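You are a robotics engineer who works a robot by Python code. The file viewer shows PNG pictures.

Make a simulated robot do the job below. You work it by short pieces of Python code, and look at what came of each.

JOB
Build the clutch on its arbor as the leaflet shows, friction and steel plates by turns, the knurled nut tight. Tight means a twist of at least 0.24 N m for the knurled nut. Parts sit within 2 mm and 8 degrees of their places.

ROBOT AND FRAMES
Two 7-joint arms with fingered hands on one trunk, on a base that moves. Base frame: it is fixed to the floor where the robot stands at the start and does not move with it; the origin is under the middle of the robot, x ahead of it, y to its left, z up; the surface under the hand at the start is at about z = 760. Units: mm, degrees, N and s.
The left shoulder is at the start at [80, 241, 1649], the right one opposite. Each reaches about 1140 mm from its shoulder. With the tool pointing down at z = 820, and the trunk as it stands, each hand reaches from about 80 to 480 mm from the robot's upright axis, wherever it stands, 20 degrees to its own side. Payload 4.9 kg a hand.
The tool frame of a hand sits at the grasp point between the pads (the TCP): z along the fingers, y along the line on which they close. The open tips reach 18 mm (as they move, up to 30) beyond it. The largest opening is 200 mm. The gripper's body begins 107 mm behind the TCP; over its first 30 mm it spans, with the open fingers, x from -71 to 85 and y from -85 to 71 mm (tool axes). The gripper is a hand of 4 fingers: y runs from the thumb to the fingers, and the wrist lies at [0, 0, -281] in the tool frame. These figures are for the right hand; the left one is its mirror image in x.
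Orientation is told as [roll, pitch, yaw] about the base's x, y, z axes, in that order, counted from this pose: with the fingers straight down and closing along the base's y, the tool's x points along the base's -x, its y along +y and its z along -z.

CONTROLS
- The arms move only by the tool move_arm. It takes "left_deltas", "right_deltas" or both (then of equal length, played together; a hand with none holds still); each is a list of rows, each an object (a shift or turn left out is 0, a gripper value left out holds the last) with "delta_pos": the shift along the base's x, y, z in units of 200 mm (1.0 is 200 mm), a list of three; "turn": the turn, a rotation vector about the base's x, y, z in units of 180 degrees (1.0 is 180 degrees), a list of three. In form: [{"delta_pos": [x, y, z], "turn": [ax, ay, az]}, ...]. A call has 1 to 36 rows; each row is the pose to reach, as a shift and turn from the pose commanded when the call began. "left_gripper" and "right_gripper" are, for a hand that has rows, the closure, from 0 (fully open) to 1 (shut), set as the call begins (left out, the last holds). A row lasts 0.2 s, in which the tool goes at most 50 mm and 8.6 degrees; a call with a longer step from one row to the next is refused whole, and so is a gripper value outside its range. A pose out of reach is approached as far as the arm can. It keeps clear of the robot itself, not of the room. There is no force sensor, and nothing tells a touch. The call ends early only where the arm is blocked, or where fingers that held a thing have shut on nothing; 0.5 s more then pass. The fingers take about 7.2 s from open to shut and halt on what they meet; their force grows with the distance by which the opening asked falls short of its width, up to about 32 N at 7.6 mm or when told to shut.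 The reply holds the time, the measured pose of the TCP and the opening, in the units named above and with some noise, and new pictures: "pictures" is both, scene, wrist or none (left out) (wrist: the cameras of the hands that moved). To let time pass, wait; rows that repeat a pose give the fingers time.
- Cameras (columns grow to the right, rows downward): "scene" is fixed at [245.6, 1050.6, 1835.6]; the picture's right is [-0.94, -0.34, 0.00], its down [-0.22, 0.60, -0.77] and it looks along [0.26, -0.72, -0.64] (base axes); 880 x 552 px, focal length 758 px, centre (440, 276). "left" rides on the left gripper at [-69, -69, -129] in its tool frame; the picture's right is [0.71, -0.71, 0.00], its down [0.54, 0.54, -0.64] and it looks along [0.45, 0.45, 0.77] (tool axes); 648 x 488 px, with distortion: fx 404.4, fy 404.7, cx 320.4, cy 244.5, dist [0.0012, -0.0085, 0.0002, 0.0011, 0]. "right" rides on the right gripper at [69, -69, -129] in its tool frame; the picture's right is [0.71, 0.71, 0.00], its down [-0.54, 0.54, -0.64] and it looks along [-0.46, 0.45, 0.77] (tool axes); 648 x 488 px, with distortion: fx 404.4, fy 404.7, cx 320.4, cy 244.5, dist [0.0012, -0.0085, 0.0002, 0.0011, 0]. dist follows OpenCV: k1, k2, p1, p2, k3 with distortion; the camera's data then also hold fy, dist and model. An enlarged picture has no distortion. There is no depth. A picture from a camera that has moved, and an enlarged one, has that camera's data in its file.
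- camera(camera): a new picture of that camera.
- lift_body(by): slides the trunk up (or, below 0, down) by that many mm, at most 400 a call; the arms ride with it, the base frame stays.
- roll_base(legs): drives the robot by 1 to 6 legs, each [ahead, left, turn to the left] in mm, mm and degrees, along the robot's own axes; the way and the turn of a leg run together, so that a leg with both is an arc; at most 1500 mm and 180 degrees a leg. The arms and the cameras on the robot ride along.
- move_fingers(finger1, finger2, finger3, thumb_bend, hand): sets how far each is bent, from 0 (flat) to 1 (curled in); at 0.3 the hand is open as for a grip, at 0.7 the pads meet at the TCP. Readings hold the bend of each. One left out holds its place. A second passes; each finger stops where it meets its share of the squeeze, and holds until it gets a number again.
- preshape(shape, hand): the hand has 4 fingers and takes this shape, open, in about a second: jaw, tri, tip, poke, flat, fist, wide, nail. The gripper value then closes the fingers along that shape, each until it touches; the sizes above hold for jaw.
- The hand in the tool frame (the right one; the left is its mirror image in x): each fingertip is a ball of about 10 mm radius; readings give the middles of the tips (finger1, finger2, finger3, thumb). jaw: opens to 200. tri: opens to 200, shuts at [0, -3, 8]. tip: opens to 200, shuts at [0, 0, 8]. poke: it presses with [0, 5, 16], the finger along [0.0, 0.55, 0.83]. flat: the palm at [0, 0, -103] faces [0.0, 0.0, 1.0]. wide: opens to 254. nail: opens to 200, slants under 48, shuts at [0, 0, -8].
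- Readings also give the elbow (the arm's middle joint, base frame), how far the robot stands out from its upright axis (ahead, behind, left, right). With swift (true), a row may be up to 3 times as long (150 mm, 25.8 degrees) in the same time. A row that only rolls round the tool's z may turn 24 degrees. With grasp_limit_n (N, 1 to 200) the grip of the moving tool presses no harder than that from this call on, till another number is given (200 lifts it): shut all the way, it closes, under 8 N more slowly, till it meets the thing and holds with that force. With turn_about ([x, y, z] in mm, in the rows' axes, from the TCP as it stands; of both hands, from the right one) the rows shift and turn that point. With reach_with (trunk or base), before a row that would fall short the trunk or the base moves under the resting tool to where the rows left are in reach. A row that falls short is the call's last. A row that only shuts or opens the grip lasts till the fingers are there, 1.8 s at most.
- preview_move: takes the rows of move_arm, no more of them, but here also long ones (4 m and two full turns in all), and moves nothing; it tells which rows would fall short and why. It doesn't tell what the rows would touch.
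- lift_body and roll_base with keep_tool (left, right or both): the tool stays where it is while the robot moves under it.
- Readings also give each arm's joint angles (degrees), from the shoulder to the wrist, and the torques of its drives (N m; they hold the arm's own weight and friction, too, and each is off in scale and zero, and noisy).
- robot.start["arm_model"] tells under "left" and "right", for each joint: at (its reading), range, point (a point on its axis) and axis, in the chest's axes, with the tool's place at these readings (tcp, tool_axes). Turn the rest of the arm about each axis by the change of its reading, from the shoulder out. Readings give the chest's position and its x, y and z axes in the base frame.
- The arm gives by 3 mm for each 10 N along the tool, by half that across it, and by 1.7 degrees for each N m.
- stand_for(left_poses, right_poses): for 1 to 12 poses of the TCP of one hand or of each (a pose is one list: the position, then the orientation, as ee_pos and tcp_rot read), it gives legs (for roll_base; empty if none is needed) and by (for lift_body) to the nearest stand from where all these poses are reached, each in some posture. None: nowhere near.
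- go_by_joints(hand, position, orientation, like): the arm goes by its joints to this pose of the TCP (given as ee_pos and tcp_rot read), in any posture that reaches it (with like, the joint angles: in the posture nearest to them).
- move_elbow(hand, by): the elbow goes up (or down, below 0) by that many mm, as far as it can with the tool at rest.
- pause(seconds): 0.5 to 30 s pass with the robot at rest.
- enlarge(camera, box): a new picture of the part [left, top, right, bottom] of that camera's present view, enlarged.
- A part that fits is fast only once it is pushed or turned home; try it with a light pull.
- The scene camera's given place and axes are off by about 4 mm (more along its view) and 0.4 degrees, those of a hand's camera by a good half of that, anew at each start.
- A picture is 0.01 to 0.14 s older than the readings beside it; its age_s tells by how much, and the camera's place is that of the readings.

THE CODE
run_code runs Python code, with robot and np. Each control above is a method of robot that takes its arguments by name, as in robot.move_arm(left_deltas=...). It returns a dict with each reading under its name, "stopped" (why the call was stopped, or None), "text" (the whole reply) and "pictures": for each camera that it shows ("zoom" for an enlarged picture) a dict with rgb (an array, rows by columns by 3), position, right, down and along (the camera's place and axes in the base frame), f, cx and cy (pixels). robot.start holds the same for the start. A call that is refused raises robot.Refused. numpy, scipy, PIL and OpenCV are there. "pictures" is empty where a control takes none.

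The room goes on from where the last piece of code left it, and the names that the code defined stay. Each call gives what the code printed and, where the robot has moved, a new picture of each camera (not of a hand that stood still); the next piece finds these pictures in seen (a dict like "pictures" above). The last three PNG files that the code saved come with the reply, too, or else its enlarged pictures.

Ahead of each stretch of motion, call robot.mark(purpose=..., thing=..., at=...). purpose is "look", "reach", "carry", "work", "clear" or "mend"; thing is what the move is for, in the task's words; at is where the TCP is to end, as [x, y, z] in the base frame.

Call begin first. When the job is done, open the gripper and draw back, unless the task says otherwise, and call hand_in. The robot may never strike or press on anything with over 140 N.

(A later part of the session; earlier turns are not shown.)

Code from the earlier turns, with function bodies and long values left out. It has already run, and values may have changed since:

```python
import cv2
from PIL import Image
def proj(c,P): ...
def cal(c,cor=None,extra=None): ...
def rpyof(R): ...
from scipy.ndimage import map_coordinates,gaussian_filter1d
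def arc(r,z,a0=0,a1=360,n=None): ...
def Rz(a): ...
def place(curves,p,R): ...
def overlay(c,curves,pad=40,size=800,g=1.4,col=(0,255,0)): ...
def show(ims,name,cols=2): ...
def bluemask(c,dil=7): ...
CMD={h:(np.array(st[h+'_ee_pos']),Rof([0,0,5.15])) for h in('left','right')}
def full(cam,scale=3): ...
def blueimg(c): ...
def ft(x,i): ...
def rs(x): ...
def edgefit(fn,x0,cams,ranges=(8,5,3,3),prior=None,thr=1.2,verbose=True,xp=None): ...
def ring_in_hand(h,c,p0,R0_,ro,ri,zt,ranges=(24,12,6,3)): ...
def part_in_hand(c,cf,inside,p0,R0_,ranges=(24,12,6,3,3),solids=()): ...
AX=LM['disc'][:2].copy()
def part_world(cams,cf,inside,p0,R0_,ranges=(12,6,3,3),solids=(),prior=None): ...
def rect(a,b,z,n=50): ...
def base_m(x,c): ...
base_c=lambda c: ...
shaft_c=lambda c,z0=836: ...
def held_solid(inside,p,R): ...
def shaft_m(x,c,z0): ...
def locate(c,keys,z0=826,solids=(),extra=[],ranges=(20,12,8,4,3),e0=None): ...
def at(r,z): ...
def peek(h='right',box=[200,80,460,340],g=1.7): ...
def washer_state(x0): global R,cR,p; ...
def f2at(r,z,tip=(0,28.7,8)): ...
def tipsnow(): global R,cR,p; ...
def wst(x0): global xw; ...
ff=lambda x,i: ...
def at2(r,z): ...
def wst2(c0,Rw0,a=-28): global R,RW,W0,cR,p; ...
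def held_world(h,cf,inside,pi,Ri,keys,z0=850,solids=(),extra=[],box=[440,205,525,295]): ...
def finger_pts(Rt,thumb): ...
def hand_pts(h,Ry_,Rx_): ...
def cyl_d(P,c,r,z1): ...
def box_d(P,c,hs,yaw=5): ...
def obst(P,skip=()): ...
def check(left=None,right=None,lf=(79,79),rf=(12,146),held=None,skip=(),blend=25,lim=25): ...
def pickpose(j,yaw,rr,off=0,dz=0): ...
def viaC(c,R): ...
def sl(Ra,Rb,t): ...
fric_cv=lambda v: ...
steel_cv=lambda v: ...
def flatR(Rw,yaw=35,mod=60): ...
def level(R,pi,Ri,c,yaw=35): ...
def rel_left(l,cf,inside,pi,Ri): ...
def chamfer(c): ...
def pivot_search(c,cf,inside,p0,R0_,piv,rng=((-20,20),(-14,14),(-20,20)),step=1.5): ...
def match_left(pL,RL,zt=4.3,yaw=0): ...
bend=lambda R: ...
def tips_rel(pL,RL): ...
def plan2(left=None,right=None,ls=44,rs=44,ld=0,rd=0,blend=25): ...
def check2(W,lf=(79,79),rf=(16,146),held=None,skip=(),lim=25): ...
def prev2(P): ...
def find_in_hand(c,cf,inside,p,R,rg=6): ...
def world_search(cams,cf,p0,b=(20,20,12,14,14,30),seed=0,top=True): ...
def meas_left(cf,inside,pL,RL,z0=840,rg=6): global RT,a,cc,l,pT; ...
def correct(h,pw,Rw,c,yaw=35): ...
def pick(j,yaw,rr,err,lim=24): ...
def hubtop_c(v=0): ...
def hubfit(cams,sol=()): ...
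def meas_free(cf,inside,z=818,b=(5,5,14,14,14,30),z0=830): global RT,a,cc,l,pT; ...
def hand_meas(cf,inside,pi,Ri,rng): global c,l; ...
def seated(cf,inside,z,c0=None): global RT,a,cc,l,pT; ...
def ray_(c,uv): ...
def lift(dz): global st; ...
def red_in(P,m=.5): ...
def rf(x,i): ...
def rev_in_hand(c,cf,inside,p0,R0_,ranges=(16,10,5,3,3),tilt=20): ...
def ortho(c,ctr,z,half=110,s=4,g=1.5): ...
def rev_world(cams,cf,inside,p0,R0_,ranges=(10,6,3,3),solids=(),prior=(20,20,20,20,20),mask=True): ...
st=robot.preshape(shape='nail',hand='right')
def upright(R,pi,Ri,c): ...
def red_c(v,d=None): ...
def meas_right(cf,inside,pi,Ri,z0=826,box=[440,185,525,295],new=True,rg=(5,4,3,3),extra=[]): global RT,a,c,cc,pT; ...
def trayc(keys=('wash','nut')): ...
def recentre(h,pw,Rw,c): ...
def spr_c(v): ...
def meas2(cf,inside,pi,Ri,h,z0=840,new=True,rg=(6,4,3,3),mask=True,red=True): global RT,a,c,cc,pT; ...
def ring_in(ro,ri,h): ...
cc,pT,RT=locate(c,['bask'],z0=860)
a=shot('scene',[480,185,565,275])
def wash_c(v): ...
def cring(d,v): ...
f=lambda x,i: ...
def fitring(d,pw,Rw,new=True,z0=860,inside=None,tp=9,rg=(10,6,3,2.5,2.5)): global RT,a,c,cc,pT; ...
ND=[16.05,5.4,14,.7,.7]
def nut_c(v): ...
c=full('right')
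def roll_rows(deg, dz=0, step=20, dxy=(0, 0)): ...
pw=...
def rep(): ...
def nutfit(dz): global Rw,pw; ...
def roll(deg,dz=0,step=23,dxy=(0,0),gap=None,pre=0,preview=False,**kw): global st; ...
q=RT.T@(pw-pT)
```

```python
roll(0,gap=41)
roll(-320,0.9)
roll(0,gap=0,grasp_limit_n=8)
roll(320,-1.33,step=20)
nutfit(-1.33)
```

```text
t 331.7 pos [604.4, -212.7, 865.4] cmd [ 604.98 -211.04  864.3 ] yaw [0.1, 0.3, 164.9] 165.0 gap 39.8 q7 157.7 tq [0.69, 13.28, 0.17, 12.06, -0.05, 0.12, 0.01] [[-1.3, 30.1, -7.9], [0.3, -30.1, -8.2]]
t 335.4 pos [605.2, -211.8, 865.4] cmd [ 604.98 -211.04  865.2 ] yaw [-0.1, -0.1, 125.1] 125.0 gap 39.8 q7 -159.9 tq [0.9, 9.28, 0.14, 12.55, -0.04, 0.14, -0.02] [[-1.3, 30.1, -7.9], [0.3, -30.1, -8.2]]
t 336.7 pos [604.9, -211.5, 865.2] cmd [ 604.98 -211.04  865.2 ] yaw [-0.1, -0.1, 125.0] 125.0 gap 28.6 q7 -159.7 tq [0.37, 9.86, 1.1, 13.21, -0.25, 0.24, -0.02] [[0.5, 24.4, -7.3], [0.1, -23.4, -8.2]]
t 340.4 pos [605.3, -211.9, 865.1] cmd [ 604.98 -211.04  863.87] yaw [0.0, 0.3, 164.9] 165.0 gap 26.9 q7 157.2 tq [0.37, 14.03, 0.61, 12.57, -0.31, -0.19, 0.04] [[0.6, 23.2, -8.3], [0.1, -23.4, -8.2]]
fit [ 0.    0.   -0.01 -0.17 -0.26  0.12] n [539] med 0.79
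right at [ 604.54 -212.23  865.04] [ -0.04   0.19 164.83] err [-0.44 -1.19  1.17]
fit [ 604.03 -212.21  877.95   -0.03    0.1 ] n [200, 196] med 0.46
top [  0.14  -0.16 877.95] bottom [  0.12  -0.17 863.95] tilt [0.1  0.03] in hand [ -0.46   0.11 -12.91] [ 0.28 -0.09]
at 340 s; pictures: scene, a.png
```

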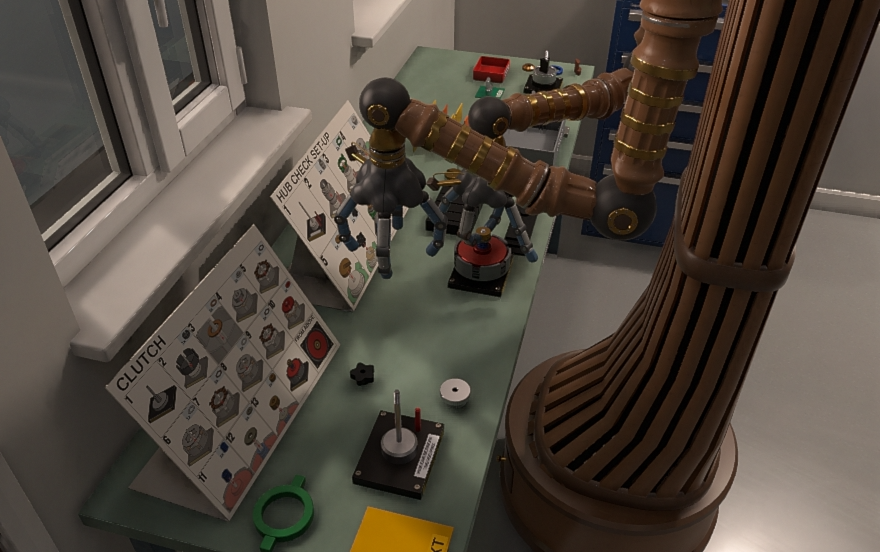

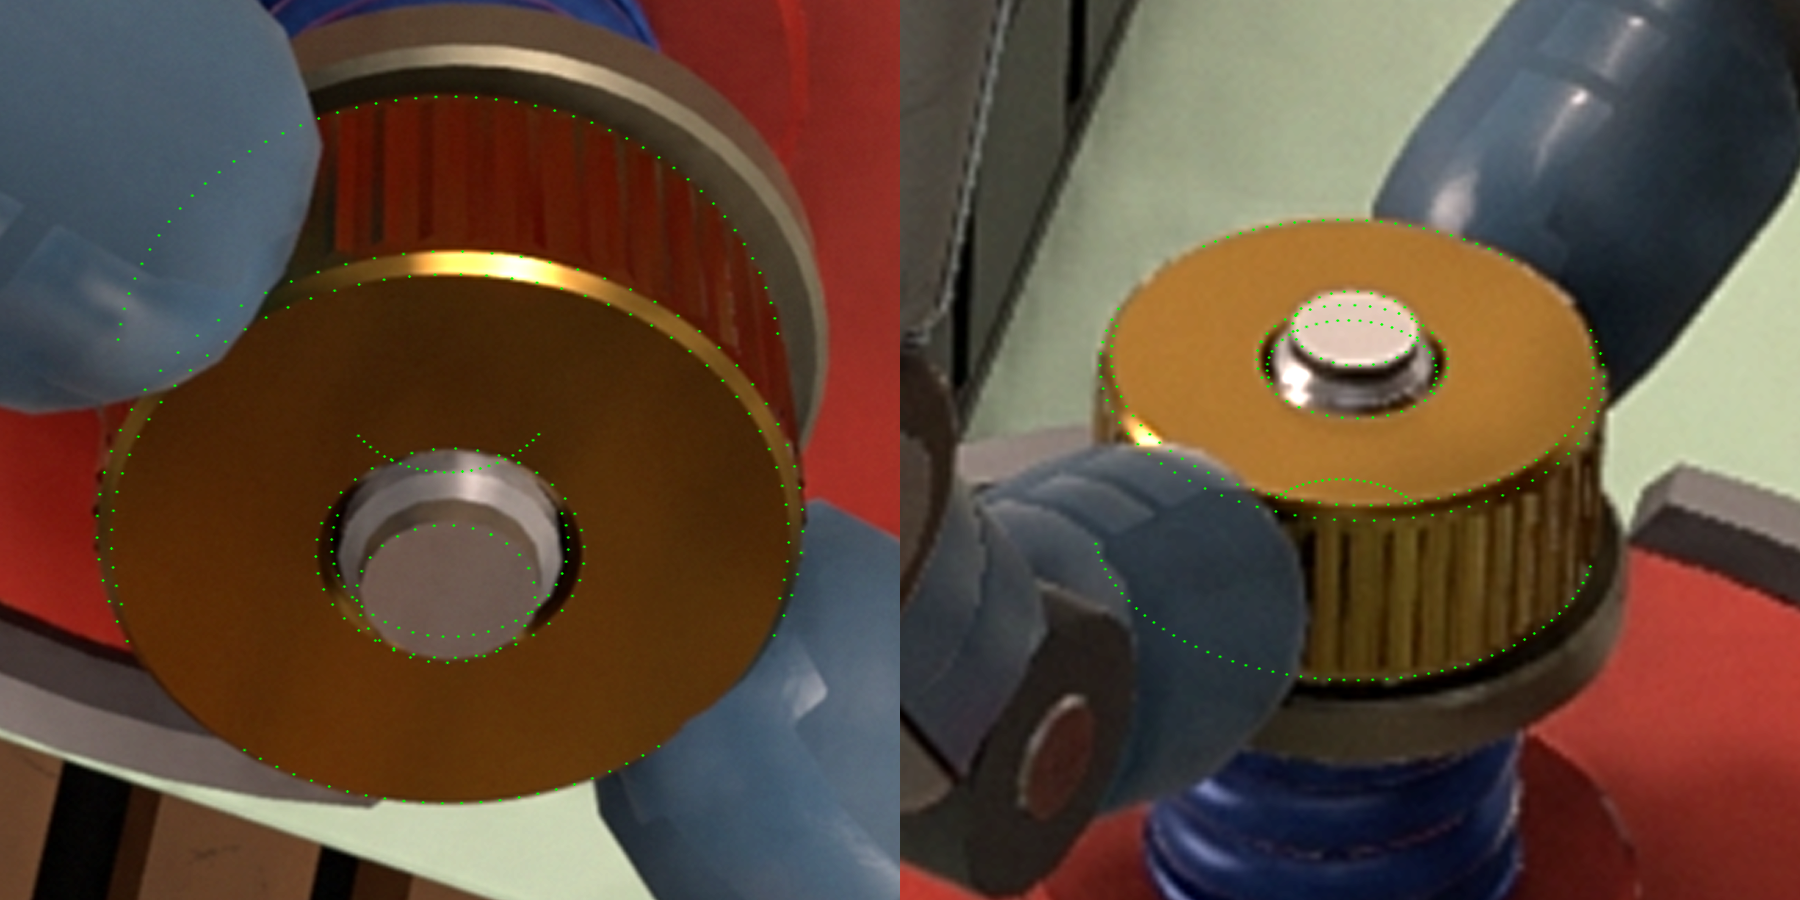

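```python
def tq7(n=12):
    v=[]
    for i in range(n):
        r=robot.camera(camera='right');v.append([r['right_joint torques'][6],r['right_tcp_rot'][2],r['right_joint angles'][6]])
    v=np.array(v);print('  t',r['time_s'],'tq7 %.3f ± %.3f'%(v[:,0].mean(),v[:,0].std()),'yaw lag %.2f'%((v[:,1].mean()-rpyof(CMD['right'][1])[2]+180)%360-180));return v[:,0].mean()
roll(0,gap=41)
roll(-320,1.0)
try: tq7()
except Exception as e: print(repr(e))
roll(0,gap=0,grasp_limit_n=18)
roll(70,-0.3,step=14)
nutfit(-.3)
```

```text
t 341.9 pos [605.4, -212.2, 865.6] cmd [ 604.98 -211.04  863.87] yaw [0.0, 0.2, 165.2] 165.0 gap 40.3 q7 156.9 tq [0.67, 13.68, -0.34, 12.13, -0.13, 0.13, -0.04] [[0.0, 29.4, -7.0], [-0.8, -29.7, -8.2]]
t 345.5 pos [602.8, -212.5, 867.3] cmd [ 604.98 -211.04  864.87] yaw [-0.1, -0.1, 125.6] 125.0 gap 40.3 q7 -160.5 tq [0.73, 10.22, 0.45, 12.42, -0.19, 0.03, -0.02] [[0.0, 29.4, -7.0], [-0.8, -29.7, -8.2]]
KeyError('right_joint torques')
t 347.0 pos [604.8, -212.6, 865.6] cmd [ 604.98 -211.04  864.87] yaw [0.0, -0.2, 125.0] 125.0 gap 27.4 q7 -160.1 tq [0.45, 10.53, 0.23, 13.05, -0.07, 0.06, -0.06] [[-0.4, 21.6, -9.2], [-0.6, -23.3, -9.4]]
t 348.4 pos [604.9, -212.2, 865.2] cmd [ 604.98 -211.04  864.57] yaw [0.1, -0.2, 54.9] 55.0 gap 27.1 q7 -90.4 tq [0.92, 10.67, 1.18, 12.39, -0.47, -0.23, -0.02] [[0.9, 21.9, -8.9], [0.3, -22.1, -9.5]]
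fit [-0.    0.    0.01 -0.8  -0.23  0.11] n [436] med 0.76
right at [ 604.33 -212.34  865.99] [-0.02 -0.25 54.88] err [-0.65 -1.3   1.41]
fit [ 603.81 -212.14  877.73    0.1    -0.29] n [191, 196] med 0.47
top [ -0.08  -0.09 877.73] bottom [ -0.01  -0.07 863.73] tilt [-0.29 -0.1 ] in hand [  0.09   0.54 -11.74] [0.   0.17]
at 348 s; pictures: scene, right, a.png
```

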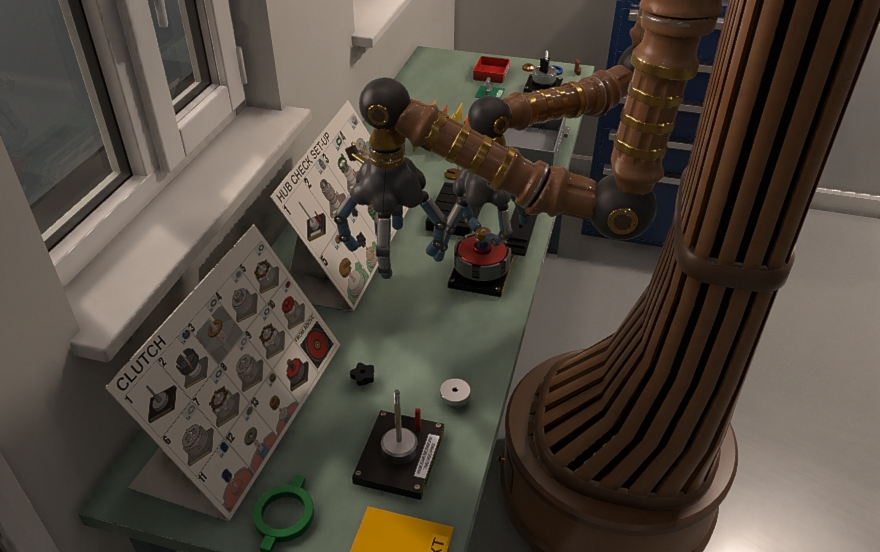

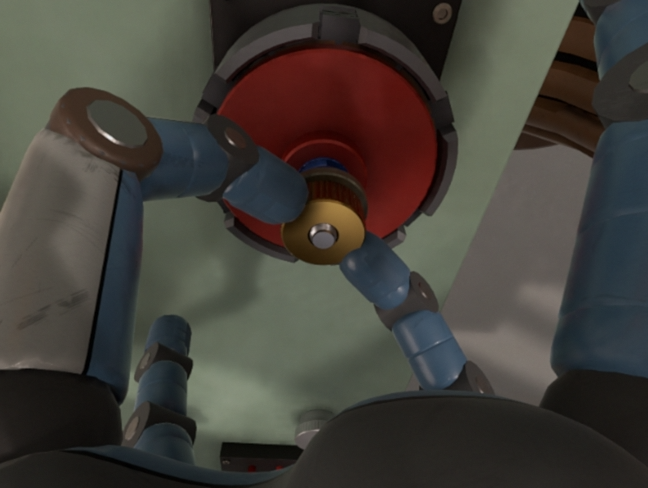

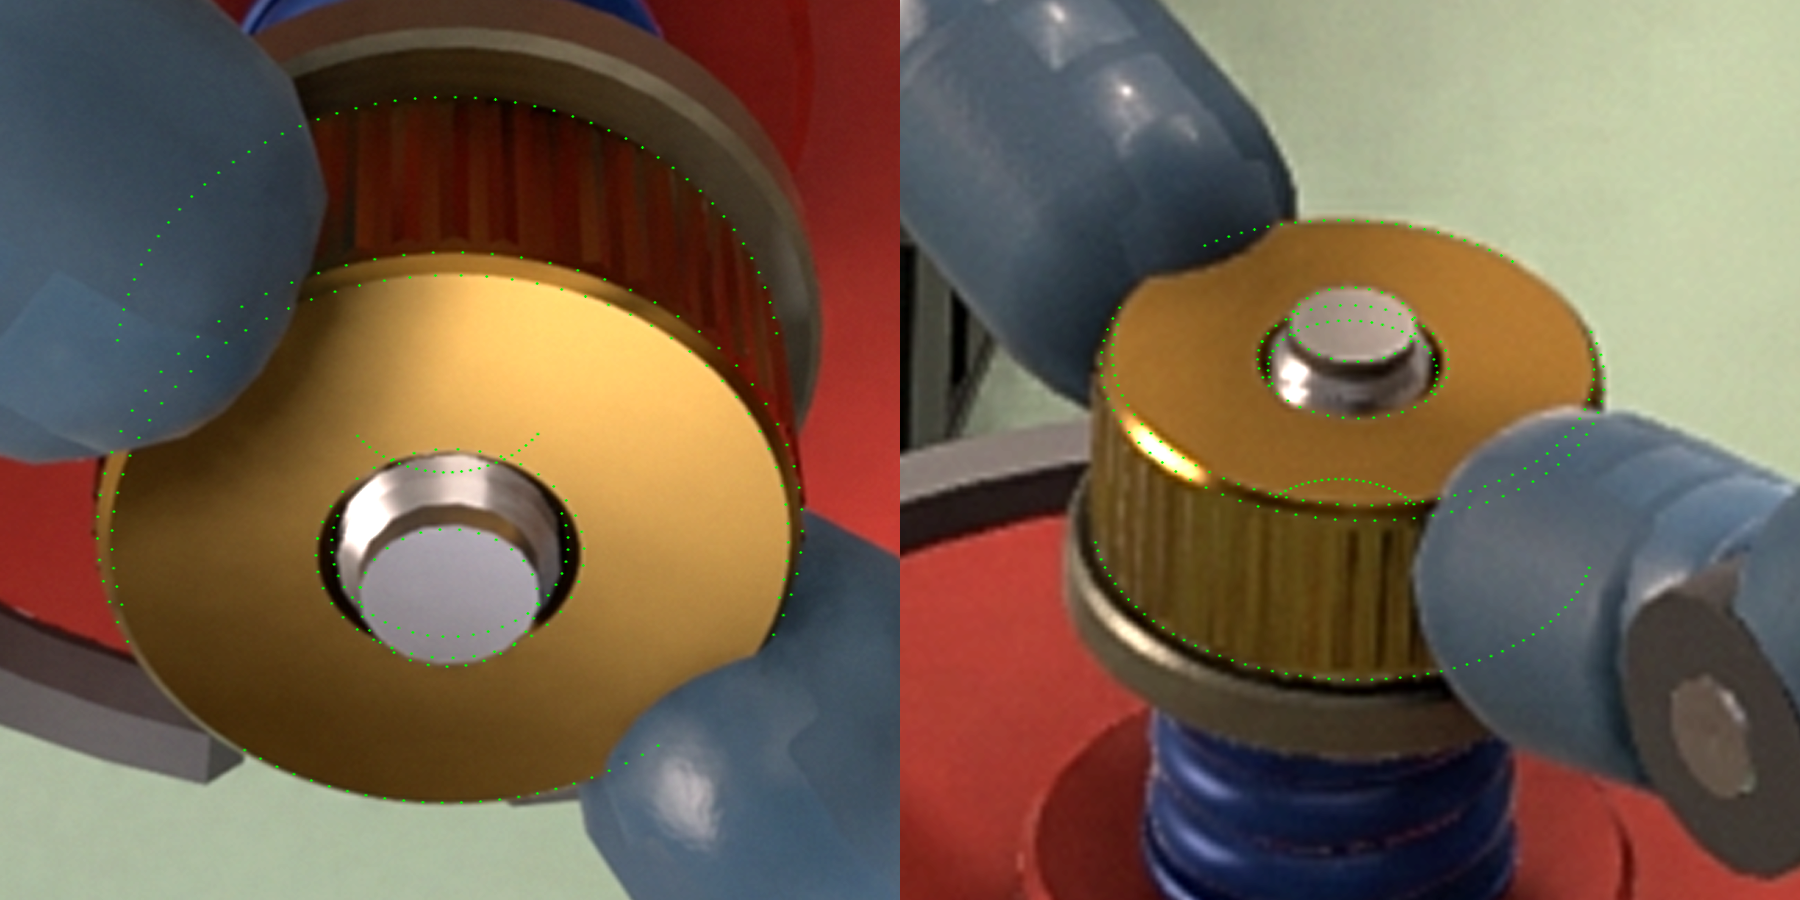

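```python
for k in range(6):
    roll(22,-0.1,step=11)
    if abs(st['right_joint torques'][6]+.02)>0.17: break
nutfit(-.2)
```

```text
t 349.1 pos [605.2, -212.5, 865.5] cmd [ 604.98 -211.04  864.47] yaw [0.4, 0.0, 32.9] 33.0 gap 25.9 q7 -68.9 tq [2.42, 9.93, 1.74, 12.66, -0.8, -0.27, -0.05] [[0.8, 23.0, -8.2], [0.3, -22.1, -9.5]]
t 349.8 pos [605.1, -212.5, 865.5] cmd [ 604.98 -211.04  864.37] yaw [0.2, 0.0, 10.7] 11.0 gap 25.8 q7 -47.1 tq [1.41, 11.33, 1.13, 12.68, -0.6, -0.1, -0.06] [[0.8, 23.0, -8.2], [0.3, -22.1, -9.5]]
t 350.5 pos [604.3, -212.5, 865.7] cmd [ 604.98 -211.04  864.27] yaw [0.4, -0.5, -11.2] -11.0 gap 26.3 q7 -25.2 tq [0.68, 11.72, 0.18, 12.45, -0.26, 0.28, -0.01] [[1.3, 22.0, -8.2], [0.3, -22.1, -9.5]]
t 351.2 pos [604.5, -212.6, 865.8] cmd [ 604.98 -211.04  864.17] yaw [0.4, -0.2, -33.0] -33.0 gap 26.3 q7 -3.7 tq [2.02, 13.17, 0.91, 12.82, -0.72, 0.35, -0.02] [[1.3, 22.0, -8.2], [0.3, -22.1, -9.5]]
t 352.1 pos [604.2, -212.6, 865.9] cmd [ 604.98 -211.04  864.07] yaw [0.7, 0.1, -55.1] -55.0 gap 26.2 q7 18.3 tq [0.93, 12.28, 0.87, 13.69, -0.47, 0.05, 0.03] [[1.3, 22.0, -8.2], [0.3, -22.1, -9.5]]
t 352.9 pos [604.6, -213.6, 865.1] cmd [ 604.98 -211.04  863.97] yaw [0.7, 0.5, -77.0] -77.0 gap 26.1 q7 40.5 tq [1.52, 12.09, 0.97, 13.24, -0.36, 0.05, 0.1] [[2.7, 22.5, -8.1], [-0.4, -22.2, -7.3]]
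fit [-0.01  0.    0.01 -0.37 -0.99  0.1 ] n [519] med 0.82
right at [ 603.67 -213.56  865.57] [  0.57   0.6  -76.89] err [-1.31 -2.52  1.6 ]
fit [ 604.3  -212.38  876.54    1.46   -0.71] n [168, 161] med 0.65
top [  0.41  -0.33 876.54] bottom [  0.59   0.03 862.55] tilt [-0.71 -1.46] in hand [  1.12   0.99 -10.95] [-0.66 -0.46]
at 353 s; pictures: scene, right, a.png
```

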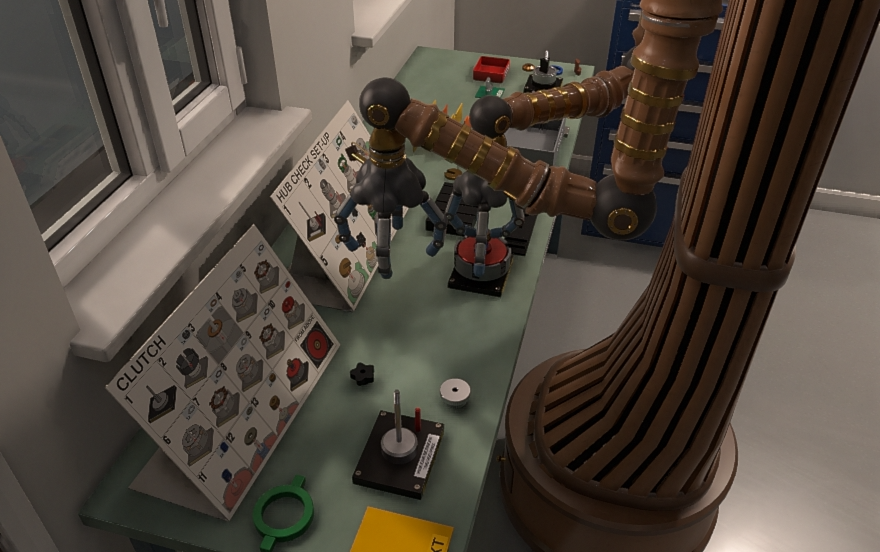

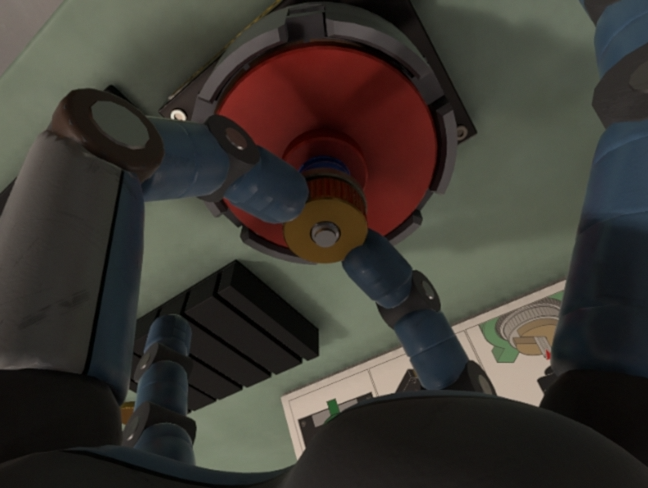

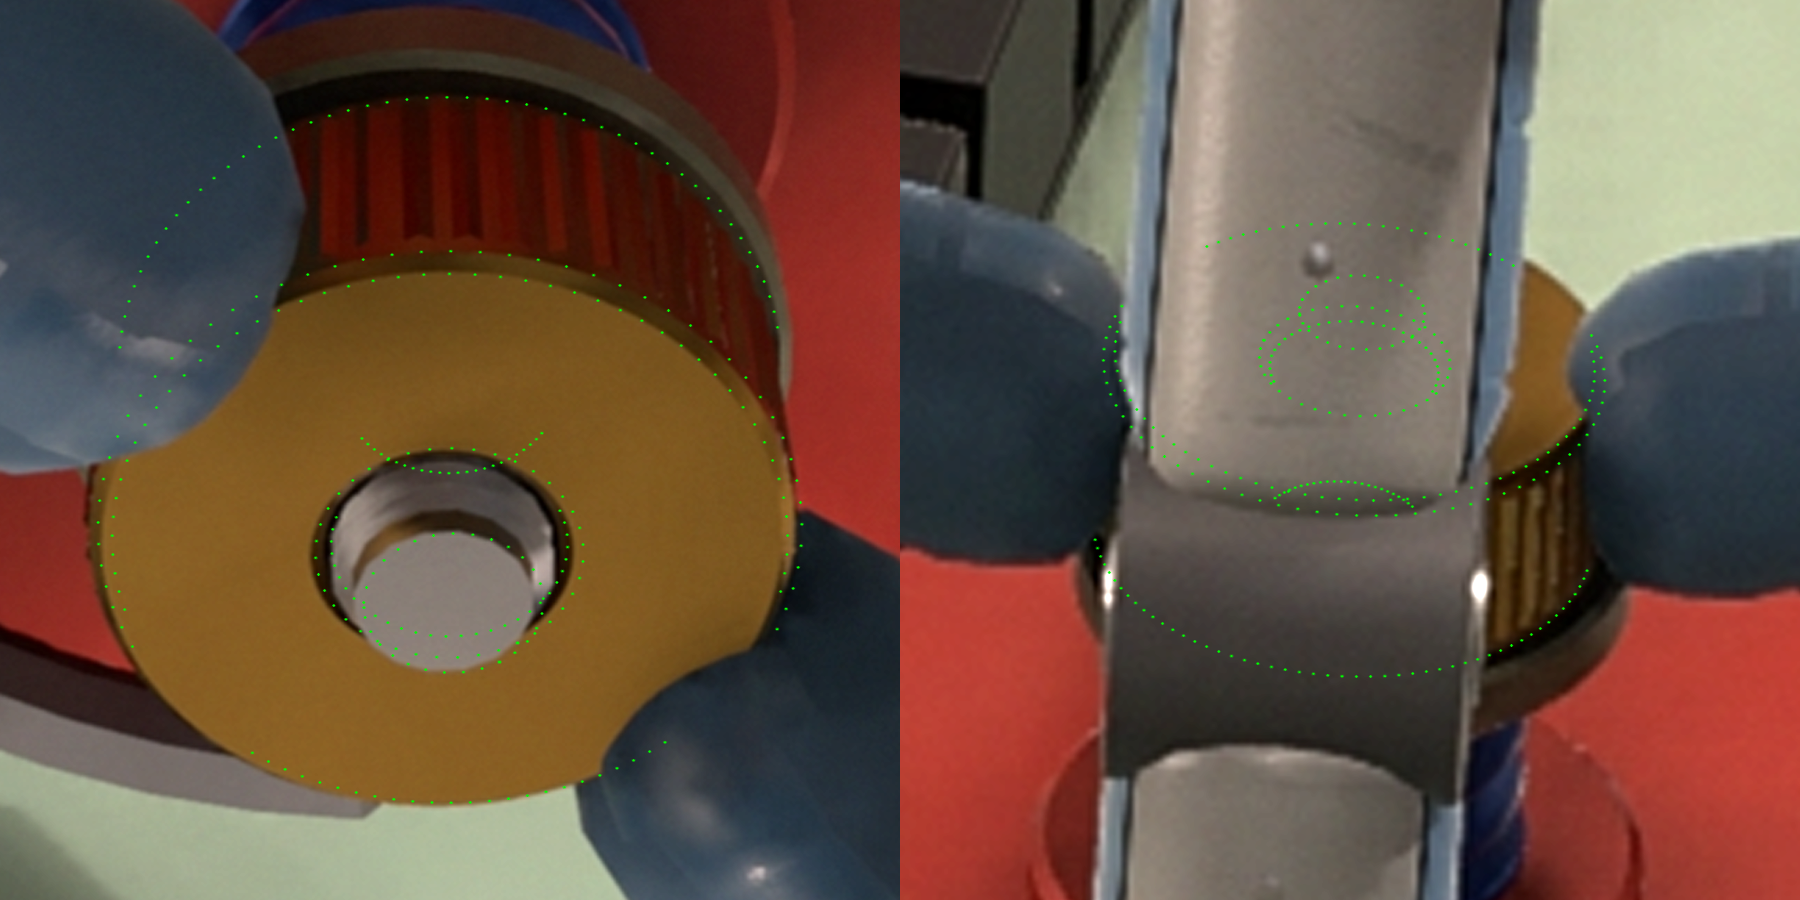

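```python
for k in range(5):
    roll(15,-0.3 if k<3 else 0,step=7.5,dxy=(0,.2) if k<3 else (0,0))
    if st['right_joint torques'][6]>0.36: break
nutfit(.5)
```

```text
t 353.6 pos [604.4, -213.3, 865.0] cmd [ 604.98 -210.84  863.67] yaw [0.3, 0.3, -91.5] -92.0 gap 26.3 q7 54.8 tq [1.57, 13.38, -0.26, 12.61, -0.02, 0.3, 0.07] [[2.7, 22.5, -8.1], [-0.4, -22.2, -7.3]]
t 354.3 pos [604.4, -213.1, 864.7] cmd [ 604.98 -210.64  863.37] yaw [0.5, 0.3, -106.3] -107.0 gap 26.4 q7 69.6 tq [1.2, 13.31, -0.02, 12.25, -0.05, 0.35, 0.24] [[2.7, 22.5, -8.1], [-0.4, -22.2, -7.3]]
t 355.0 pos [603.9, -212.9, 865.7] cmd [ 604.98 -210.44  863.07] yaw [0.2, 0.3, -121.5] -122.0 gap 26.4 q7 84.5 tq [0.95, 12.57, 0.6, 11.5, -0.21, 0.18, 0.19] [[3.4, 23.3, -8.0], [-0.4, -22.2, -7.3]]
t 355.7 pos [605.8, -210.4, 866.2] cmd [ 604.98 -210.44  863.07] yaw [0.5, 0.6, -136.9] -137.0 gap 26.3 q7 99.8 tq [0.0, 9.06, -1.06, 11.2, 0.46, -1.14, 0.1] [[2.6, 22.1, -8.1], [-0.4, -22.2, -7.3]]
t 356.5 pos [604.5, -212.7, 864.8] cmd [ 604.98 -210.44  863.07] yaw [0.3, 0.6, -151.8] -152.0 gap 26.3 q7 114.7 tq [0.16, 12.53, -0.01, 11.62, 0.3, -0.55, 0.13] [[-0.9, 22.8, -6.9], [-0.4, -22.2, -7.3]]
fit [ 0.   -0.01  0.   -1.03 -0.44  0.01] n [568] med 0.63
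right at [ 603.34 -211.94  865.37] [   0.25    0.54 -151.89] err [-1.64 -1.5   2.3 ]
fit [ 605.   -209.66  880.58    1.46   -1.92] n [167, 197] med 0.6
top [  1.11   2.39 880.58] bottom [  1.58   2.75 866.59] tilt [-1.92 -1.46] in hand [  2.68  -1.17 -15.19] [-1.84  0.63]
at 357 s; pictures: scene, right, a.png
```

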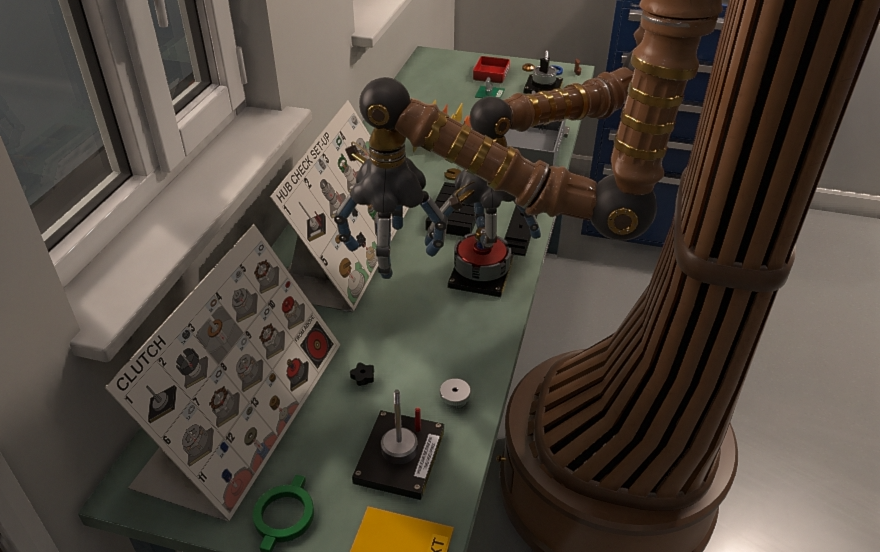

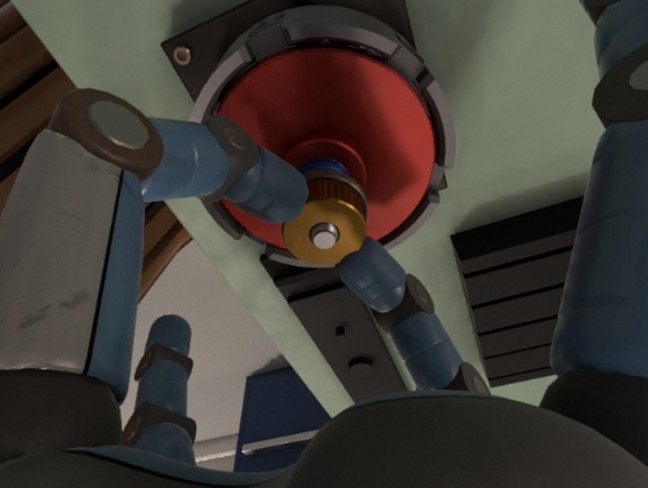

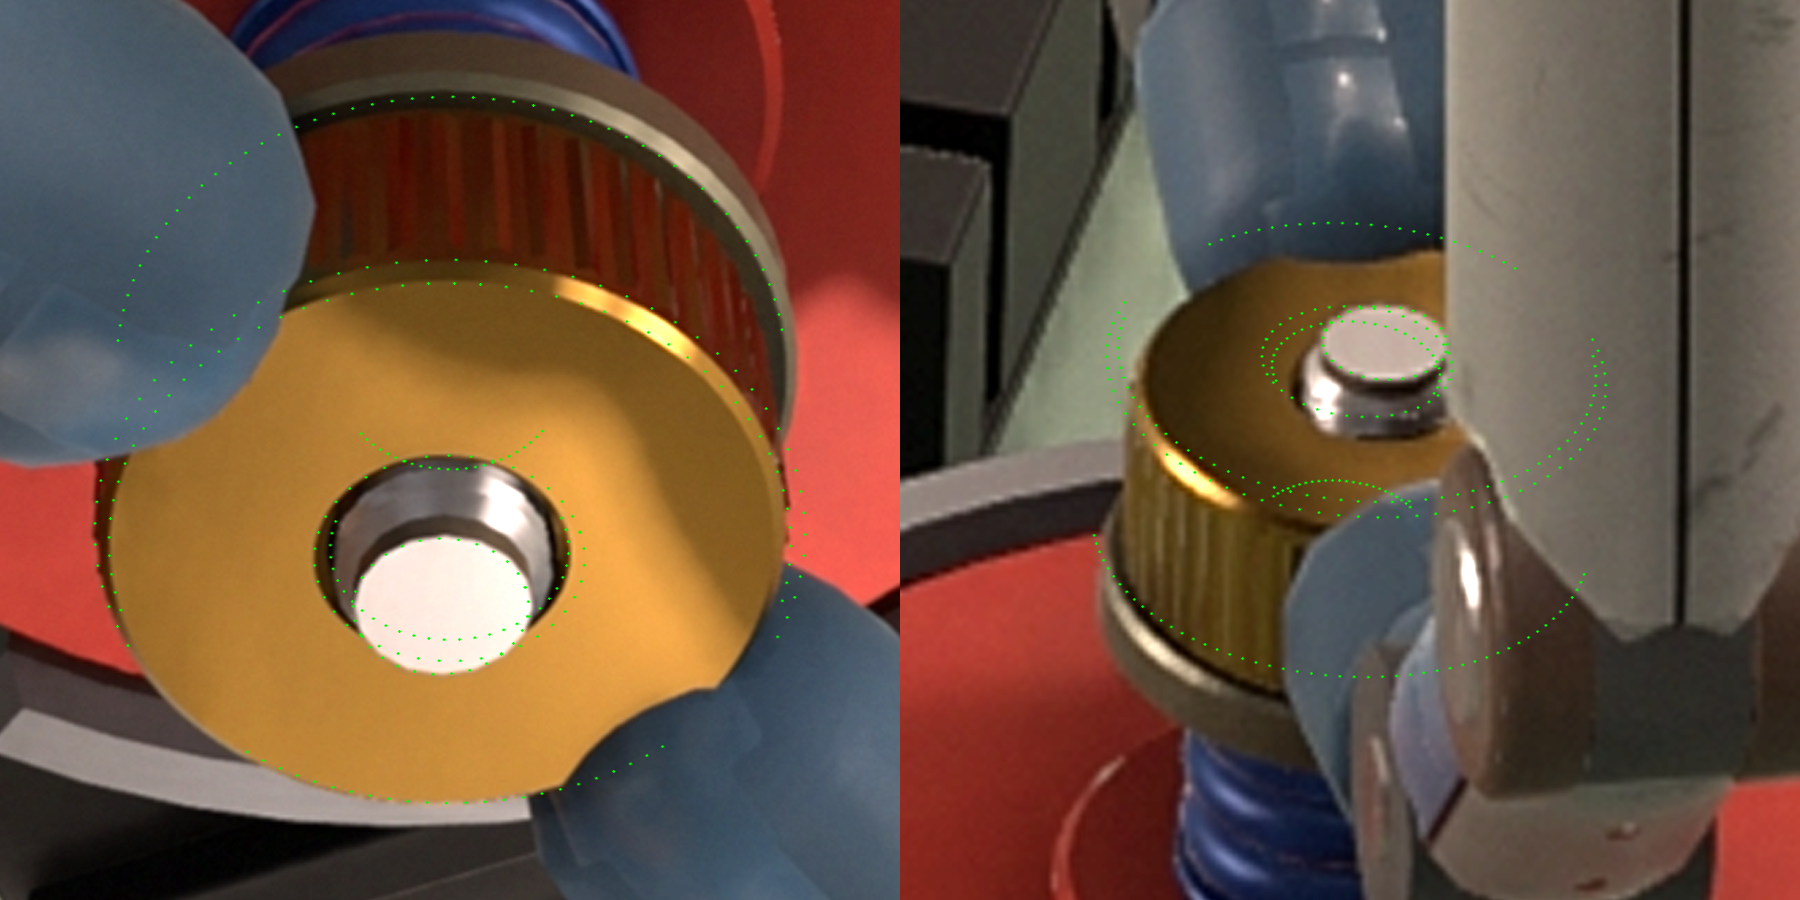

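```python
def knurl(cam,z=(866,874),half=50,r=16.0):
    v=np.degrees(np.arctan2(*(cam['position'][:2]-AX)[::-1]));an=np.arange(round(v)-half,round(v)+half,.2)
    zs=np.arange(879,856,-.08);A,Z=np.meshgrid(np.radians(an),zs);Q=np.stack([AX[0]+.1+r*np.cos(A),AX[1]-.2+r*np.sin(A),Z],-1)
    uv=proj(cam,Q.reshape(-1,3)).reshape(*A.shape,2).astype(np.float32)-.5
    im=cv2.remap(cam['rgb'],uv[...,0],uv[...,1],cv2.INTER_CUBIC);s=im[(zs>z[0])&(zs<z[1])].astype(float).mean((0,2))
    return an,s,np.clip(im*2.5,0,255).astype(np.uint8)
an,s,im=knurl(cc);an2,s2,im2=knurl(cal(a),half=50)
for A,S in((an,s),(an2,s2)):
    S=S-gaussian_filter1d(S,30);Ns=np.arange(20,80);F=np.array([np.sum(S*np.hanning(len(S))*np.exp(1j*N*np.radians(A))) for N in Ns]);print(Ns[np.argsort(-abs(F))[:4]])
Image.fromarray(cv2.resize(np.vstack([im,im2]),None,fx=2,fy=2)).save('k.png')
def nutz(cam,z0=877.2):
    t=dict(cam,mask=bluemask(cam,9));v=np.degrees(np.arctan2(*(t['position'][:2]-AX)[::-1]))
    f=lambda x,i:place(cring(ND,v)[:4]+[arc(6.1,0,v-90,v+90,30)],np.array([x[0],x[1],x[2]]),np.eye(3))+[arc(4.0,880.7,0,360,60)+[x[0],x[1],0]]
    x=edgefit(f,[*AX,z0],[t],ranges=(8,5,3,2.5),prior=[2,2,2]);return x,overlay(t,f(x,0),size=900,g=1.8,pad=35)
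x,o=nutz(cc);show([o],'a.png')
```

```text
[43 42 21 22]
[28 27 29 36]
fit [ 604.03 -211.99  877.32] n [207] med 0.44
at 357 s; pictures: k.png, a.png
```

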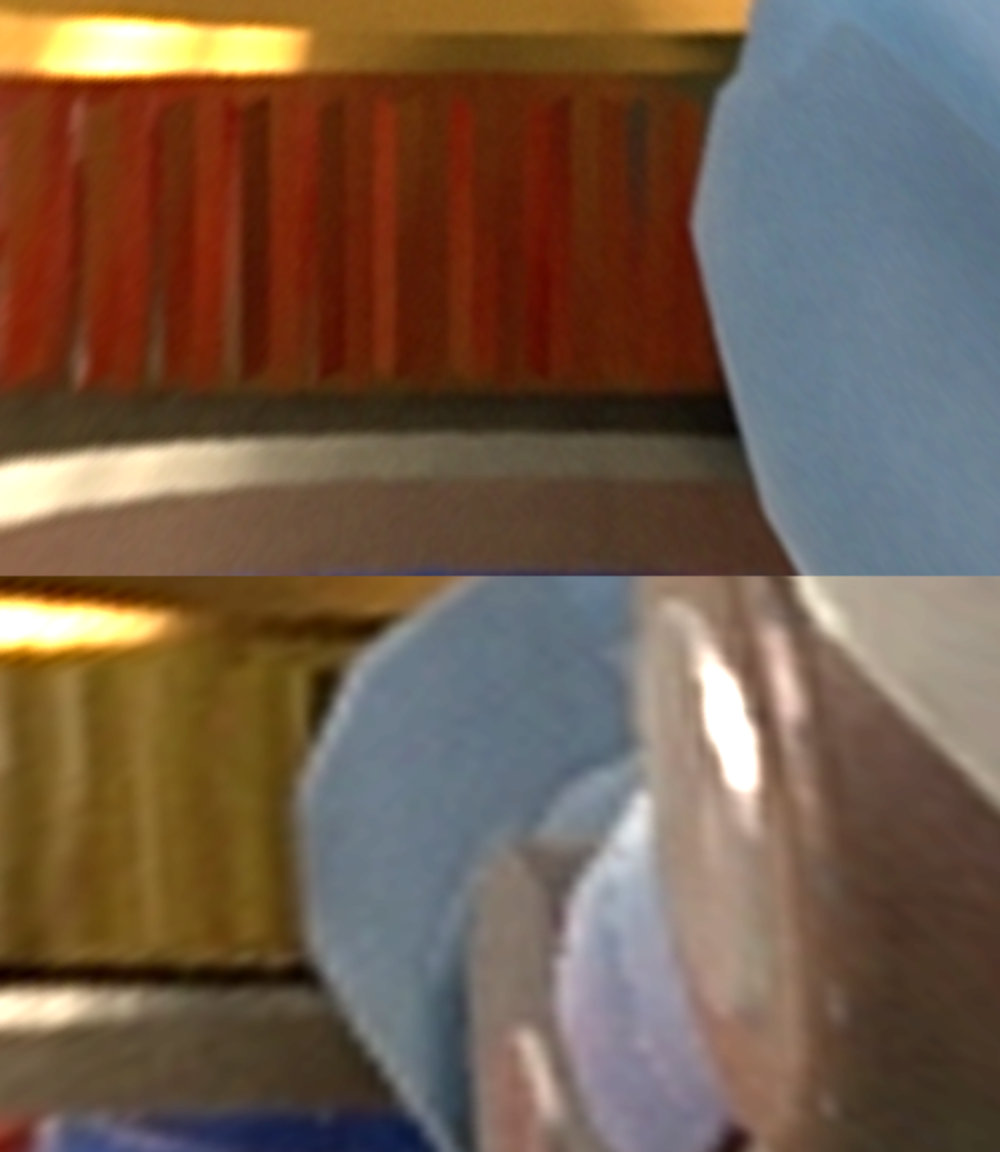

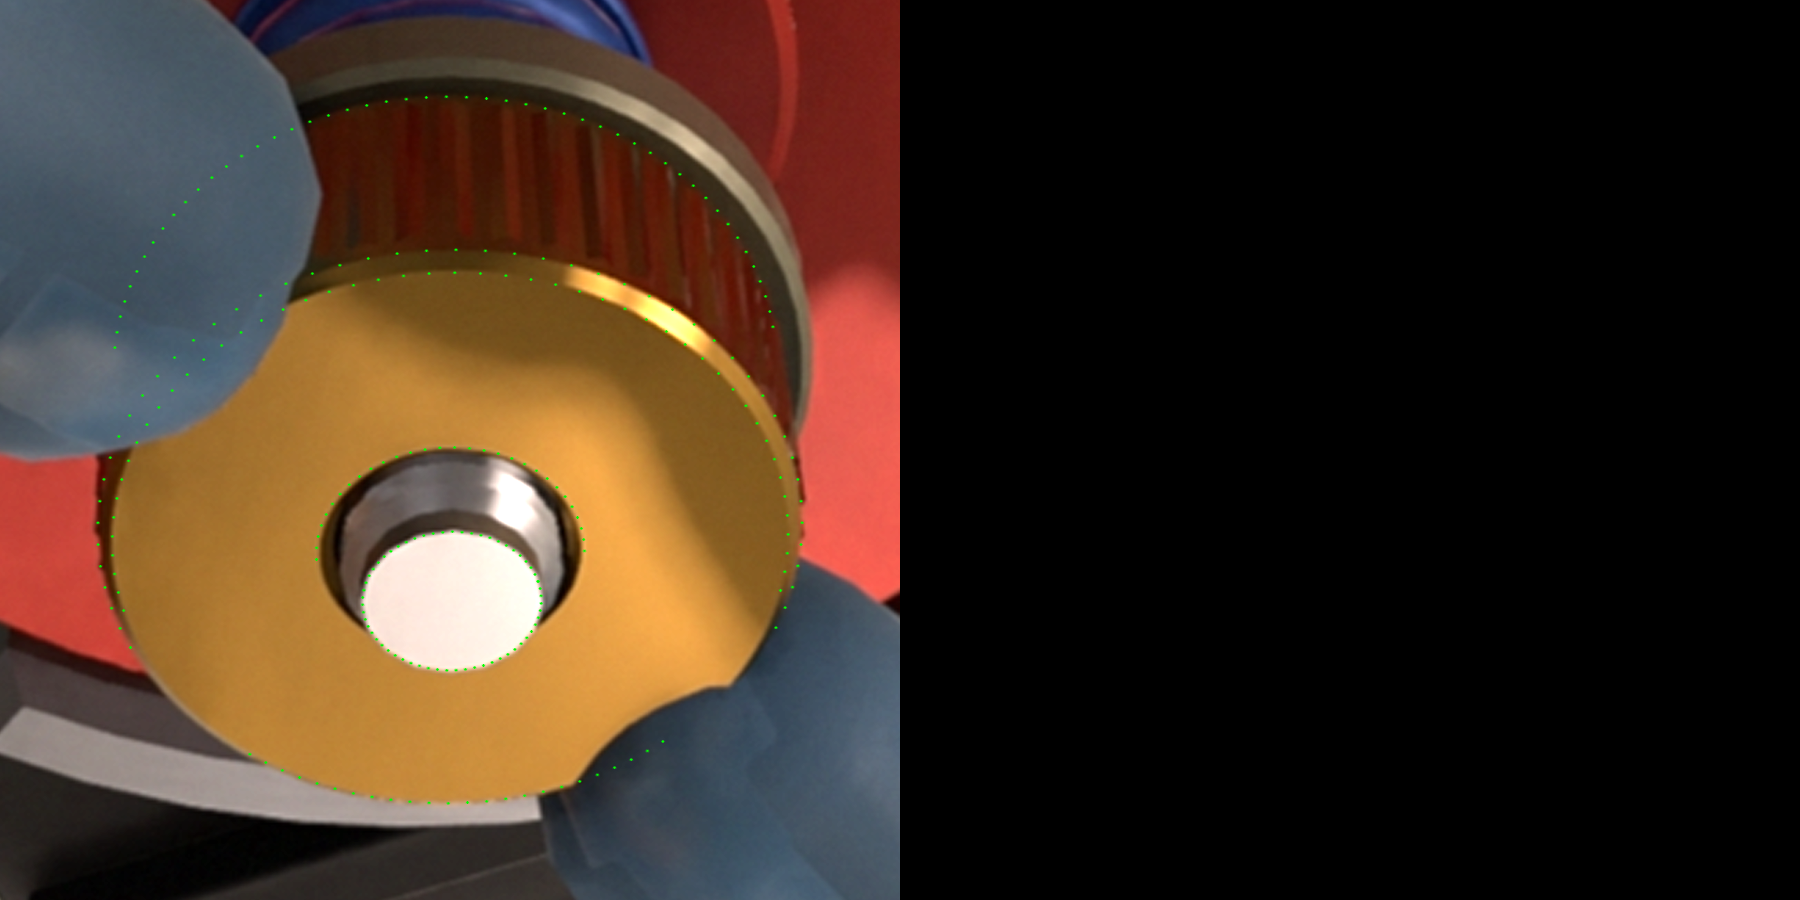

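```python
def knurl_tool():
    global c,cc,pT,RT
    c=full('right');cc,pT,RT=locate(c,['bask'],z0=879,solids=[held_solid(ring_in(18,0,20),np.array([*AX,877.3]),np.eye(3))])
    x,o=nutz(cc);cam=dict(cc,position=cc['position']-np.array([x[0]-AX[0]-.1,x[1]-AX[1]+.2,0]))
    an,s,im=knurl(cam);k=slice(0,330);S=(s-gaussian_filter1d(s,25))[k]
    F=np.sum(S*np.hanning(len(S))*np.exp(1j*48*np.radians(an[k])));print('   knurl phase (world, mod 7.5)',round(np.degrees(np.angle(F))/48%7.5,2),'amp',round(abs(F)),'hand yaw',rpyof(RT)[2].round(1))
    return im
K=[knurl_tool()]
roll(0,gap=0,grasp_limit_n=200)
for k in range(3):
    roll(6,0,step=6);K.append(knurl_tool())
    if st['right_joint torques'][6]>0.38: break
Image.fromarray(np.vstack(K)).save('k.png')
```

```text
fit [-0.   -0.02  0.   -1.12 -0.41  0.05] n [597] med 0.59
right at [ 603.28 -211.93  865.41] [   0.26    0.55 -151.89] err [-1.7  -1.48  2.34]
fit [ 603.96 -211.99  877.32] n [206] med 0.44
   knurl phase (world, mod 7.5) 2.28 amp 160 hand yaw -151.9
t 357.2 pos [604.4, -212.5, 864.8] cmd [ 604.98 -210.44  863.07] yaw [0.2, 0.7, -151.7] -152.0 gap 25.2 q7 114.5 tq [0.12, 12.2, -0.04, 11.62, 0.03, -0.41, 0.2] [[-0.9, 22.8, -6.9], [-0.4, -22.2, -7.3]]
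t 357.9 pos [604.6, -211.6, 864.9] cmd [ 604.98 -210.44  863.07] yaw [0.1, 0.3, -157.5] -158.0 gap 25.2 q7 120.0 tq [1.55, 13.97, 0.98, 12.55, -0.51, 0.72, 0.28] [[0.6, 23.5, -8.6], [-0.4, -22.2, -7.3]]
fit [-0.01 -0.02 -0.01 -0.58  0.42 -0.66] n [577] med 0.62
right at [ 602.69 -212.    865.32] [   0.09    0.28 -157.31] err [-2.29 -1.55  2.25]
fit [ 603.97 -212.05  877.24] n [208] med 0.25
   knurl phase (world, mod 7.5) 6.62 amp 120 hand yaw -157.3
t 358.5 pos [604.1, -211.7, 864.9] cmd [ 604.98 -210.44  863.07] yaw [0.0, 0.3, -163.2] -164.0 gap 25.2 q7 125.8 tq [2.15, 13.82, 1.22, 12.88, -0.68, 0.96, 0.29] [[1.5, 22.8, -8.1], [-0.4, -22.2, -7.3]]
fit [-0.01 -0.01  0.01 -0.67  0.08 -0.01] n [570] med 0.69
right at [ 602.28 -212.01  865.3 ] [  -0.08    0.42 -163.26] err [-2.7  -1.56  2.23]
fit [ 603.94 -212.08  877.19] n [206] med 0.25
   knurl phase (world, mod 7.5) 2.75 amp 90 hand yaw -163.3
t 359.2 pos [604.1, -211.5, 864.8] cmd [ 604.98 -210.44  863.07] yaw [0.0, 0.6, -169.3] -170.0 gap 25.2 q7 131.9 tq [3.16, 15.29, 2.28, 12.48, -0.91, 1.11, 0.3] [[1.5, 22.8, -8.1], [-0.4, -22.2, -7.3]]
fit [-0.02 -0.02 -0.01  0.58 -0.63 -0.54] n [587] med 0.74
right at [ 602.24 -211.8   865.44] [  -0.16    0.6  -169.29] err [-2.74 -1.35  2.37]
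fit [ 603.97 -212.09  877.16] n [206] med 0.26
   knurl phase (world, mod 7.5) 5.82 amp 39 hand yaw -169.3
at 359 s; pictures: scene, right, k.png
```

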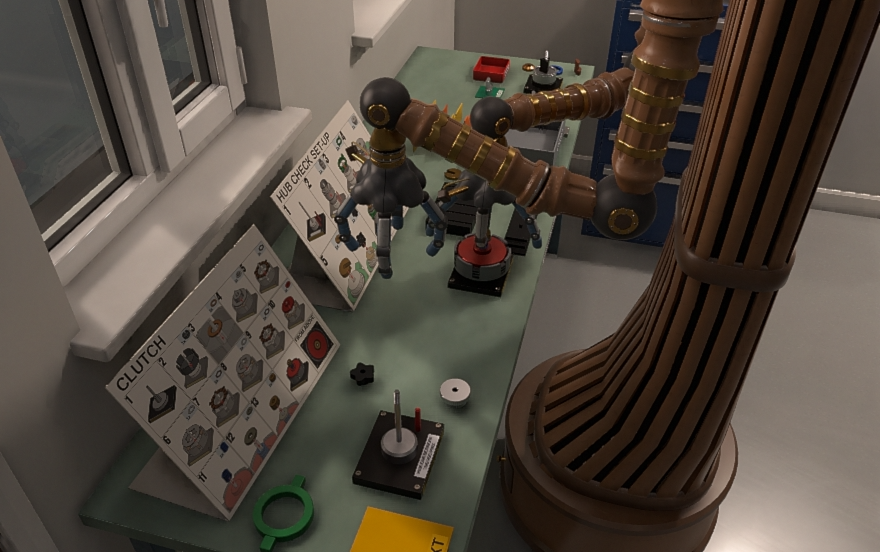

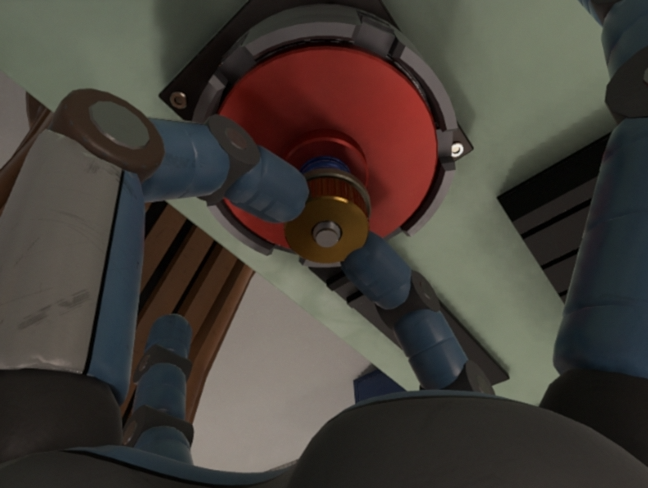

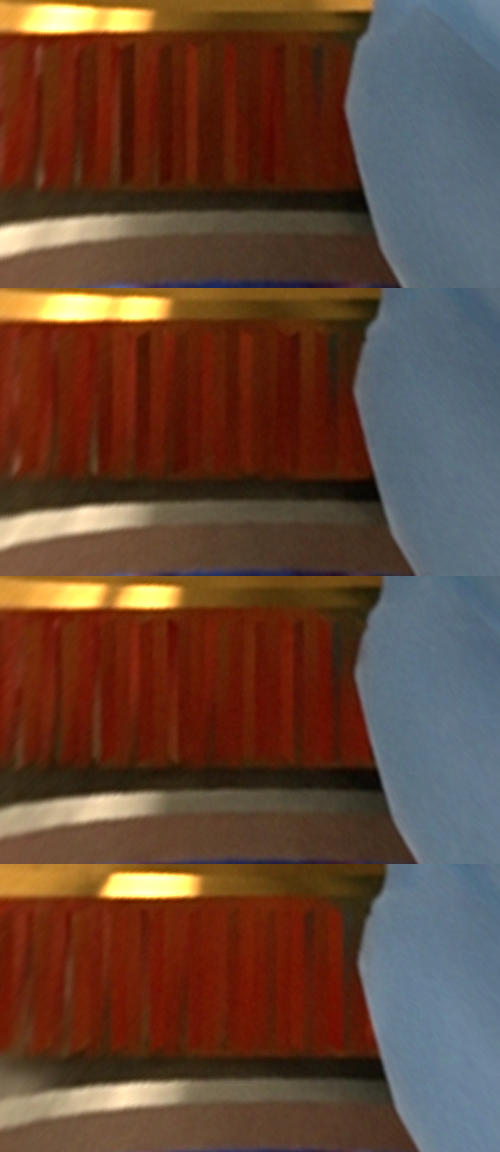

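```python
roll(16,0,step=5.5,dxy=(.6,0));K.append(knurl_tool())
roll(6,0,step=6,dxy=(.2,0));K.append(knurl_tool())
Image.fromarray(np.vstack(K[-3:])).save('k.png')
```

```text
t 360.3 pos [605.6, -212.1, 865.0] cmd [ 605.58 -210.44  863.07] yaw [0.0, 0.4, 174.3] 174.0 gap 25.6 q7 147.8 tq [0.13, 13.0, -0.71, 12.45, 0.25, -0.5, 0.16] [[2.0, 22.0, -8.0], [-0.4, -22.2, -7.3]]
fit [ 0.    0.   -0.    0.46 -0.93  0.01] n [566] med 0.64
right at [ 605.69 -211.88  865.18] [ -0.     0.43 174.21] err [ 0.11 -1.44  2.11]
fit [ 603.96 -212.08  877.15] n [210] med 0.27
   knurl phase (world, mod 7.5) 3.77 amp 33 hand yaw 174.2
t 361.0 pos [605.6, -212.2, 864.8] cmd [ 605.78 -210.44  863.07] yaw [0.2, 0.4, 168.4] 168.0 gap 25.6 q7 153.5 tq [-0.08, 12.57, -0.65, 10.96, 0.33, -0.31, 0.25] [[2.8, 22.2, -8.1], [-0.4, -22.2, -7.3]]
fit [-0.    0.   -0.01 -1.96  0.94 -0.17] n [584] med 0.68
right at [ 605.64 -211.99  865.05] [  0.19   0.42 168.38] err [-0.14 -1.54  1.98]
fit [ 603.95 -212.05  877.15] n [206] med 0.25
   knurl phase (world, mod 7.5) 3.81 amp 25 hand yaw 168.4
at 361 s; pictures: scene, right, k.png
```

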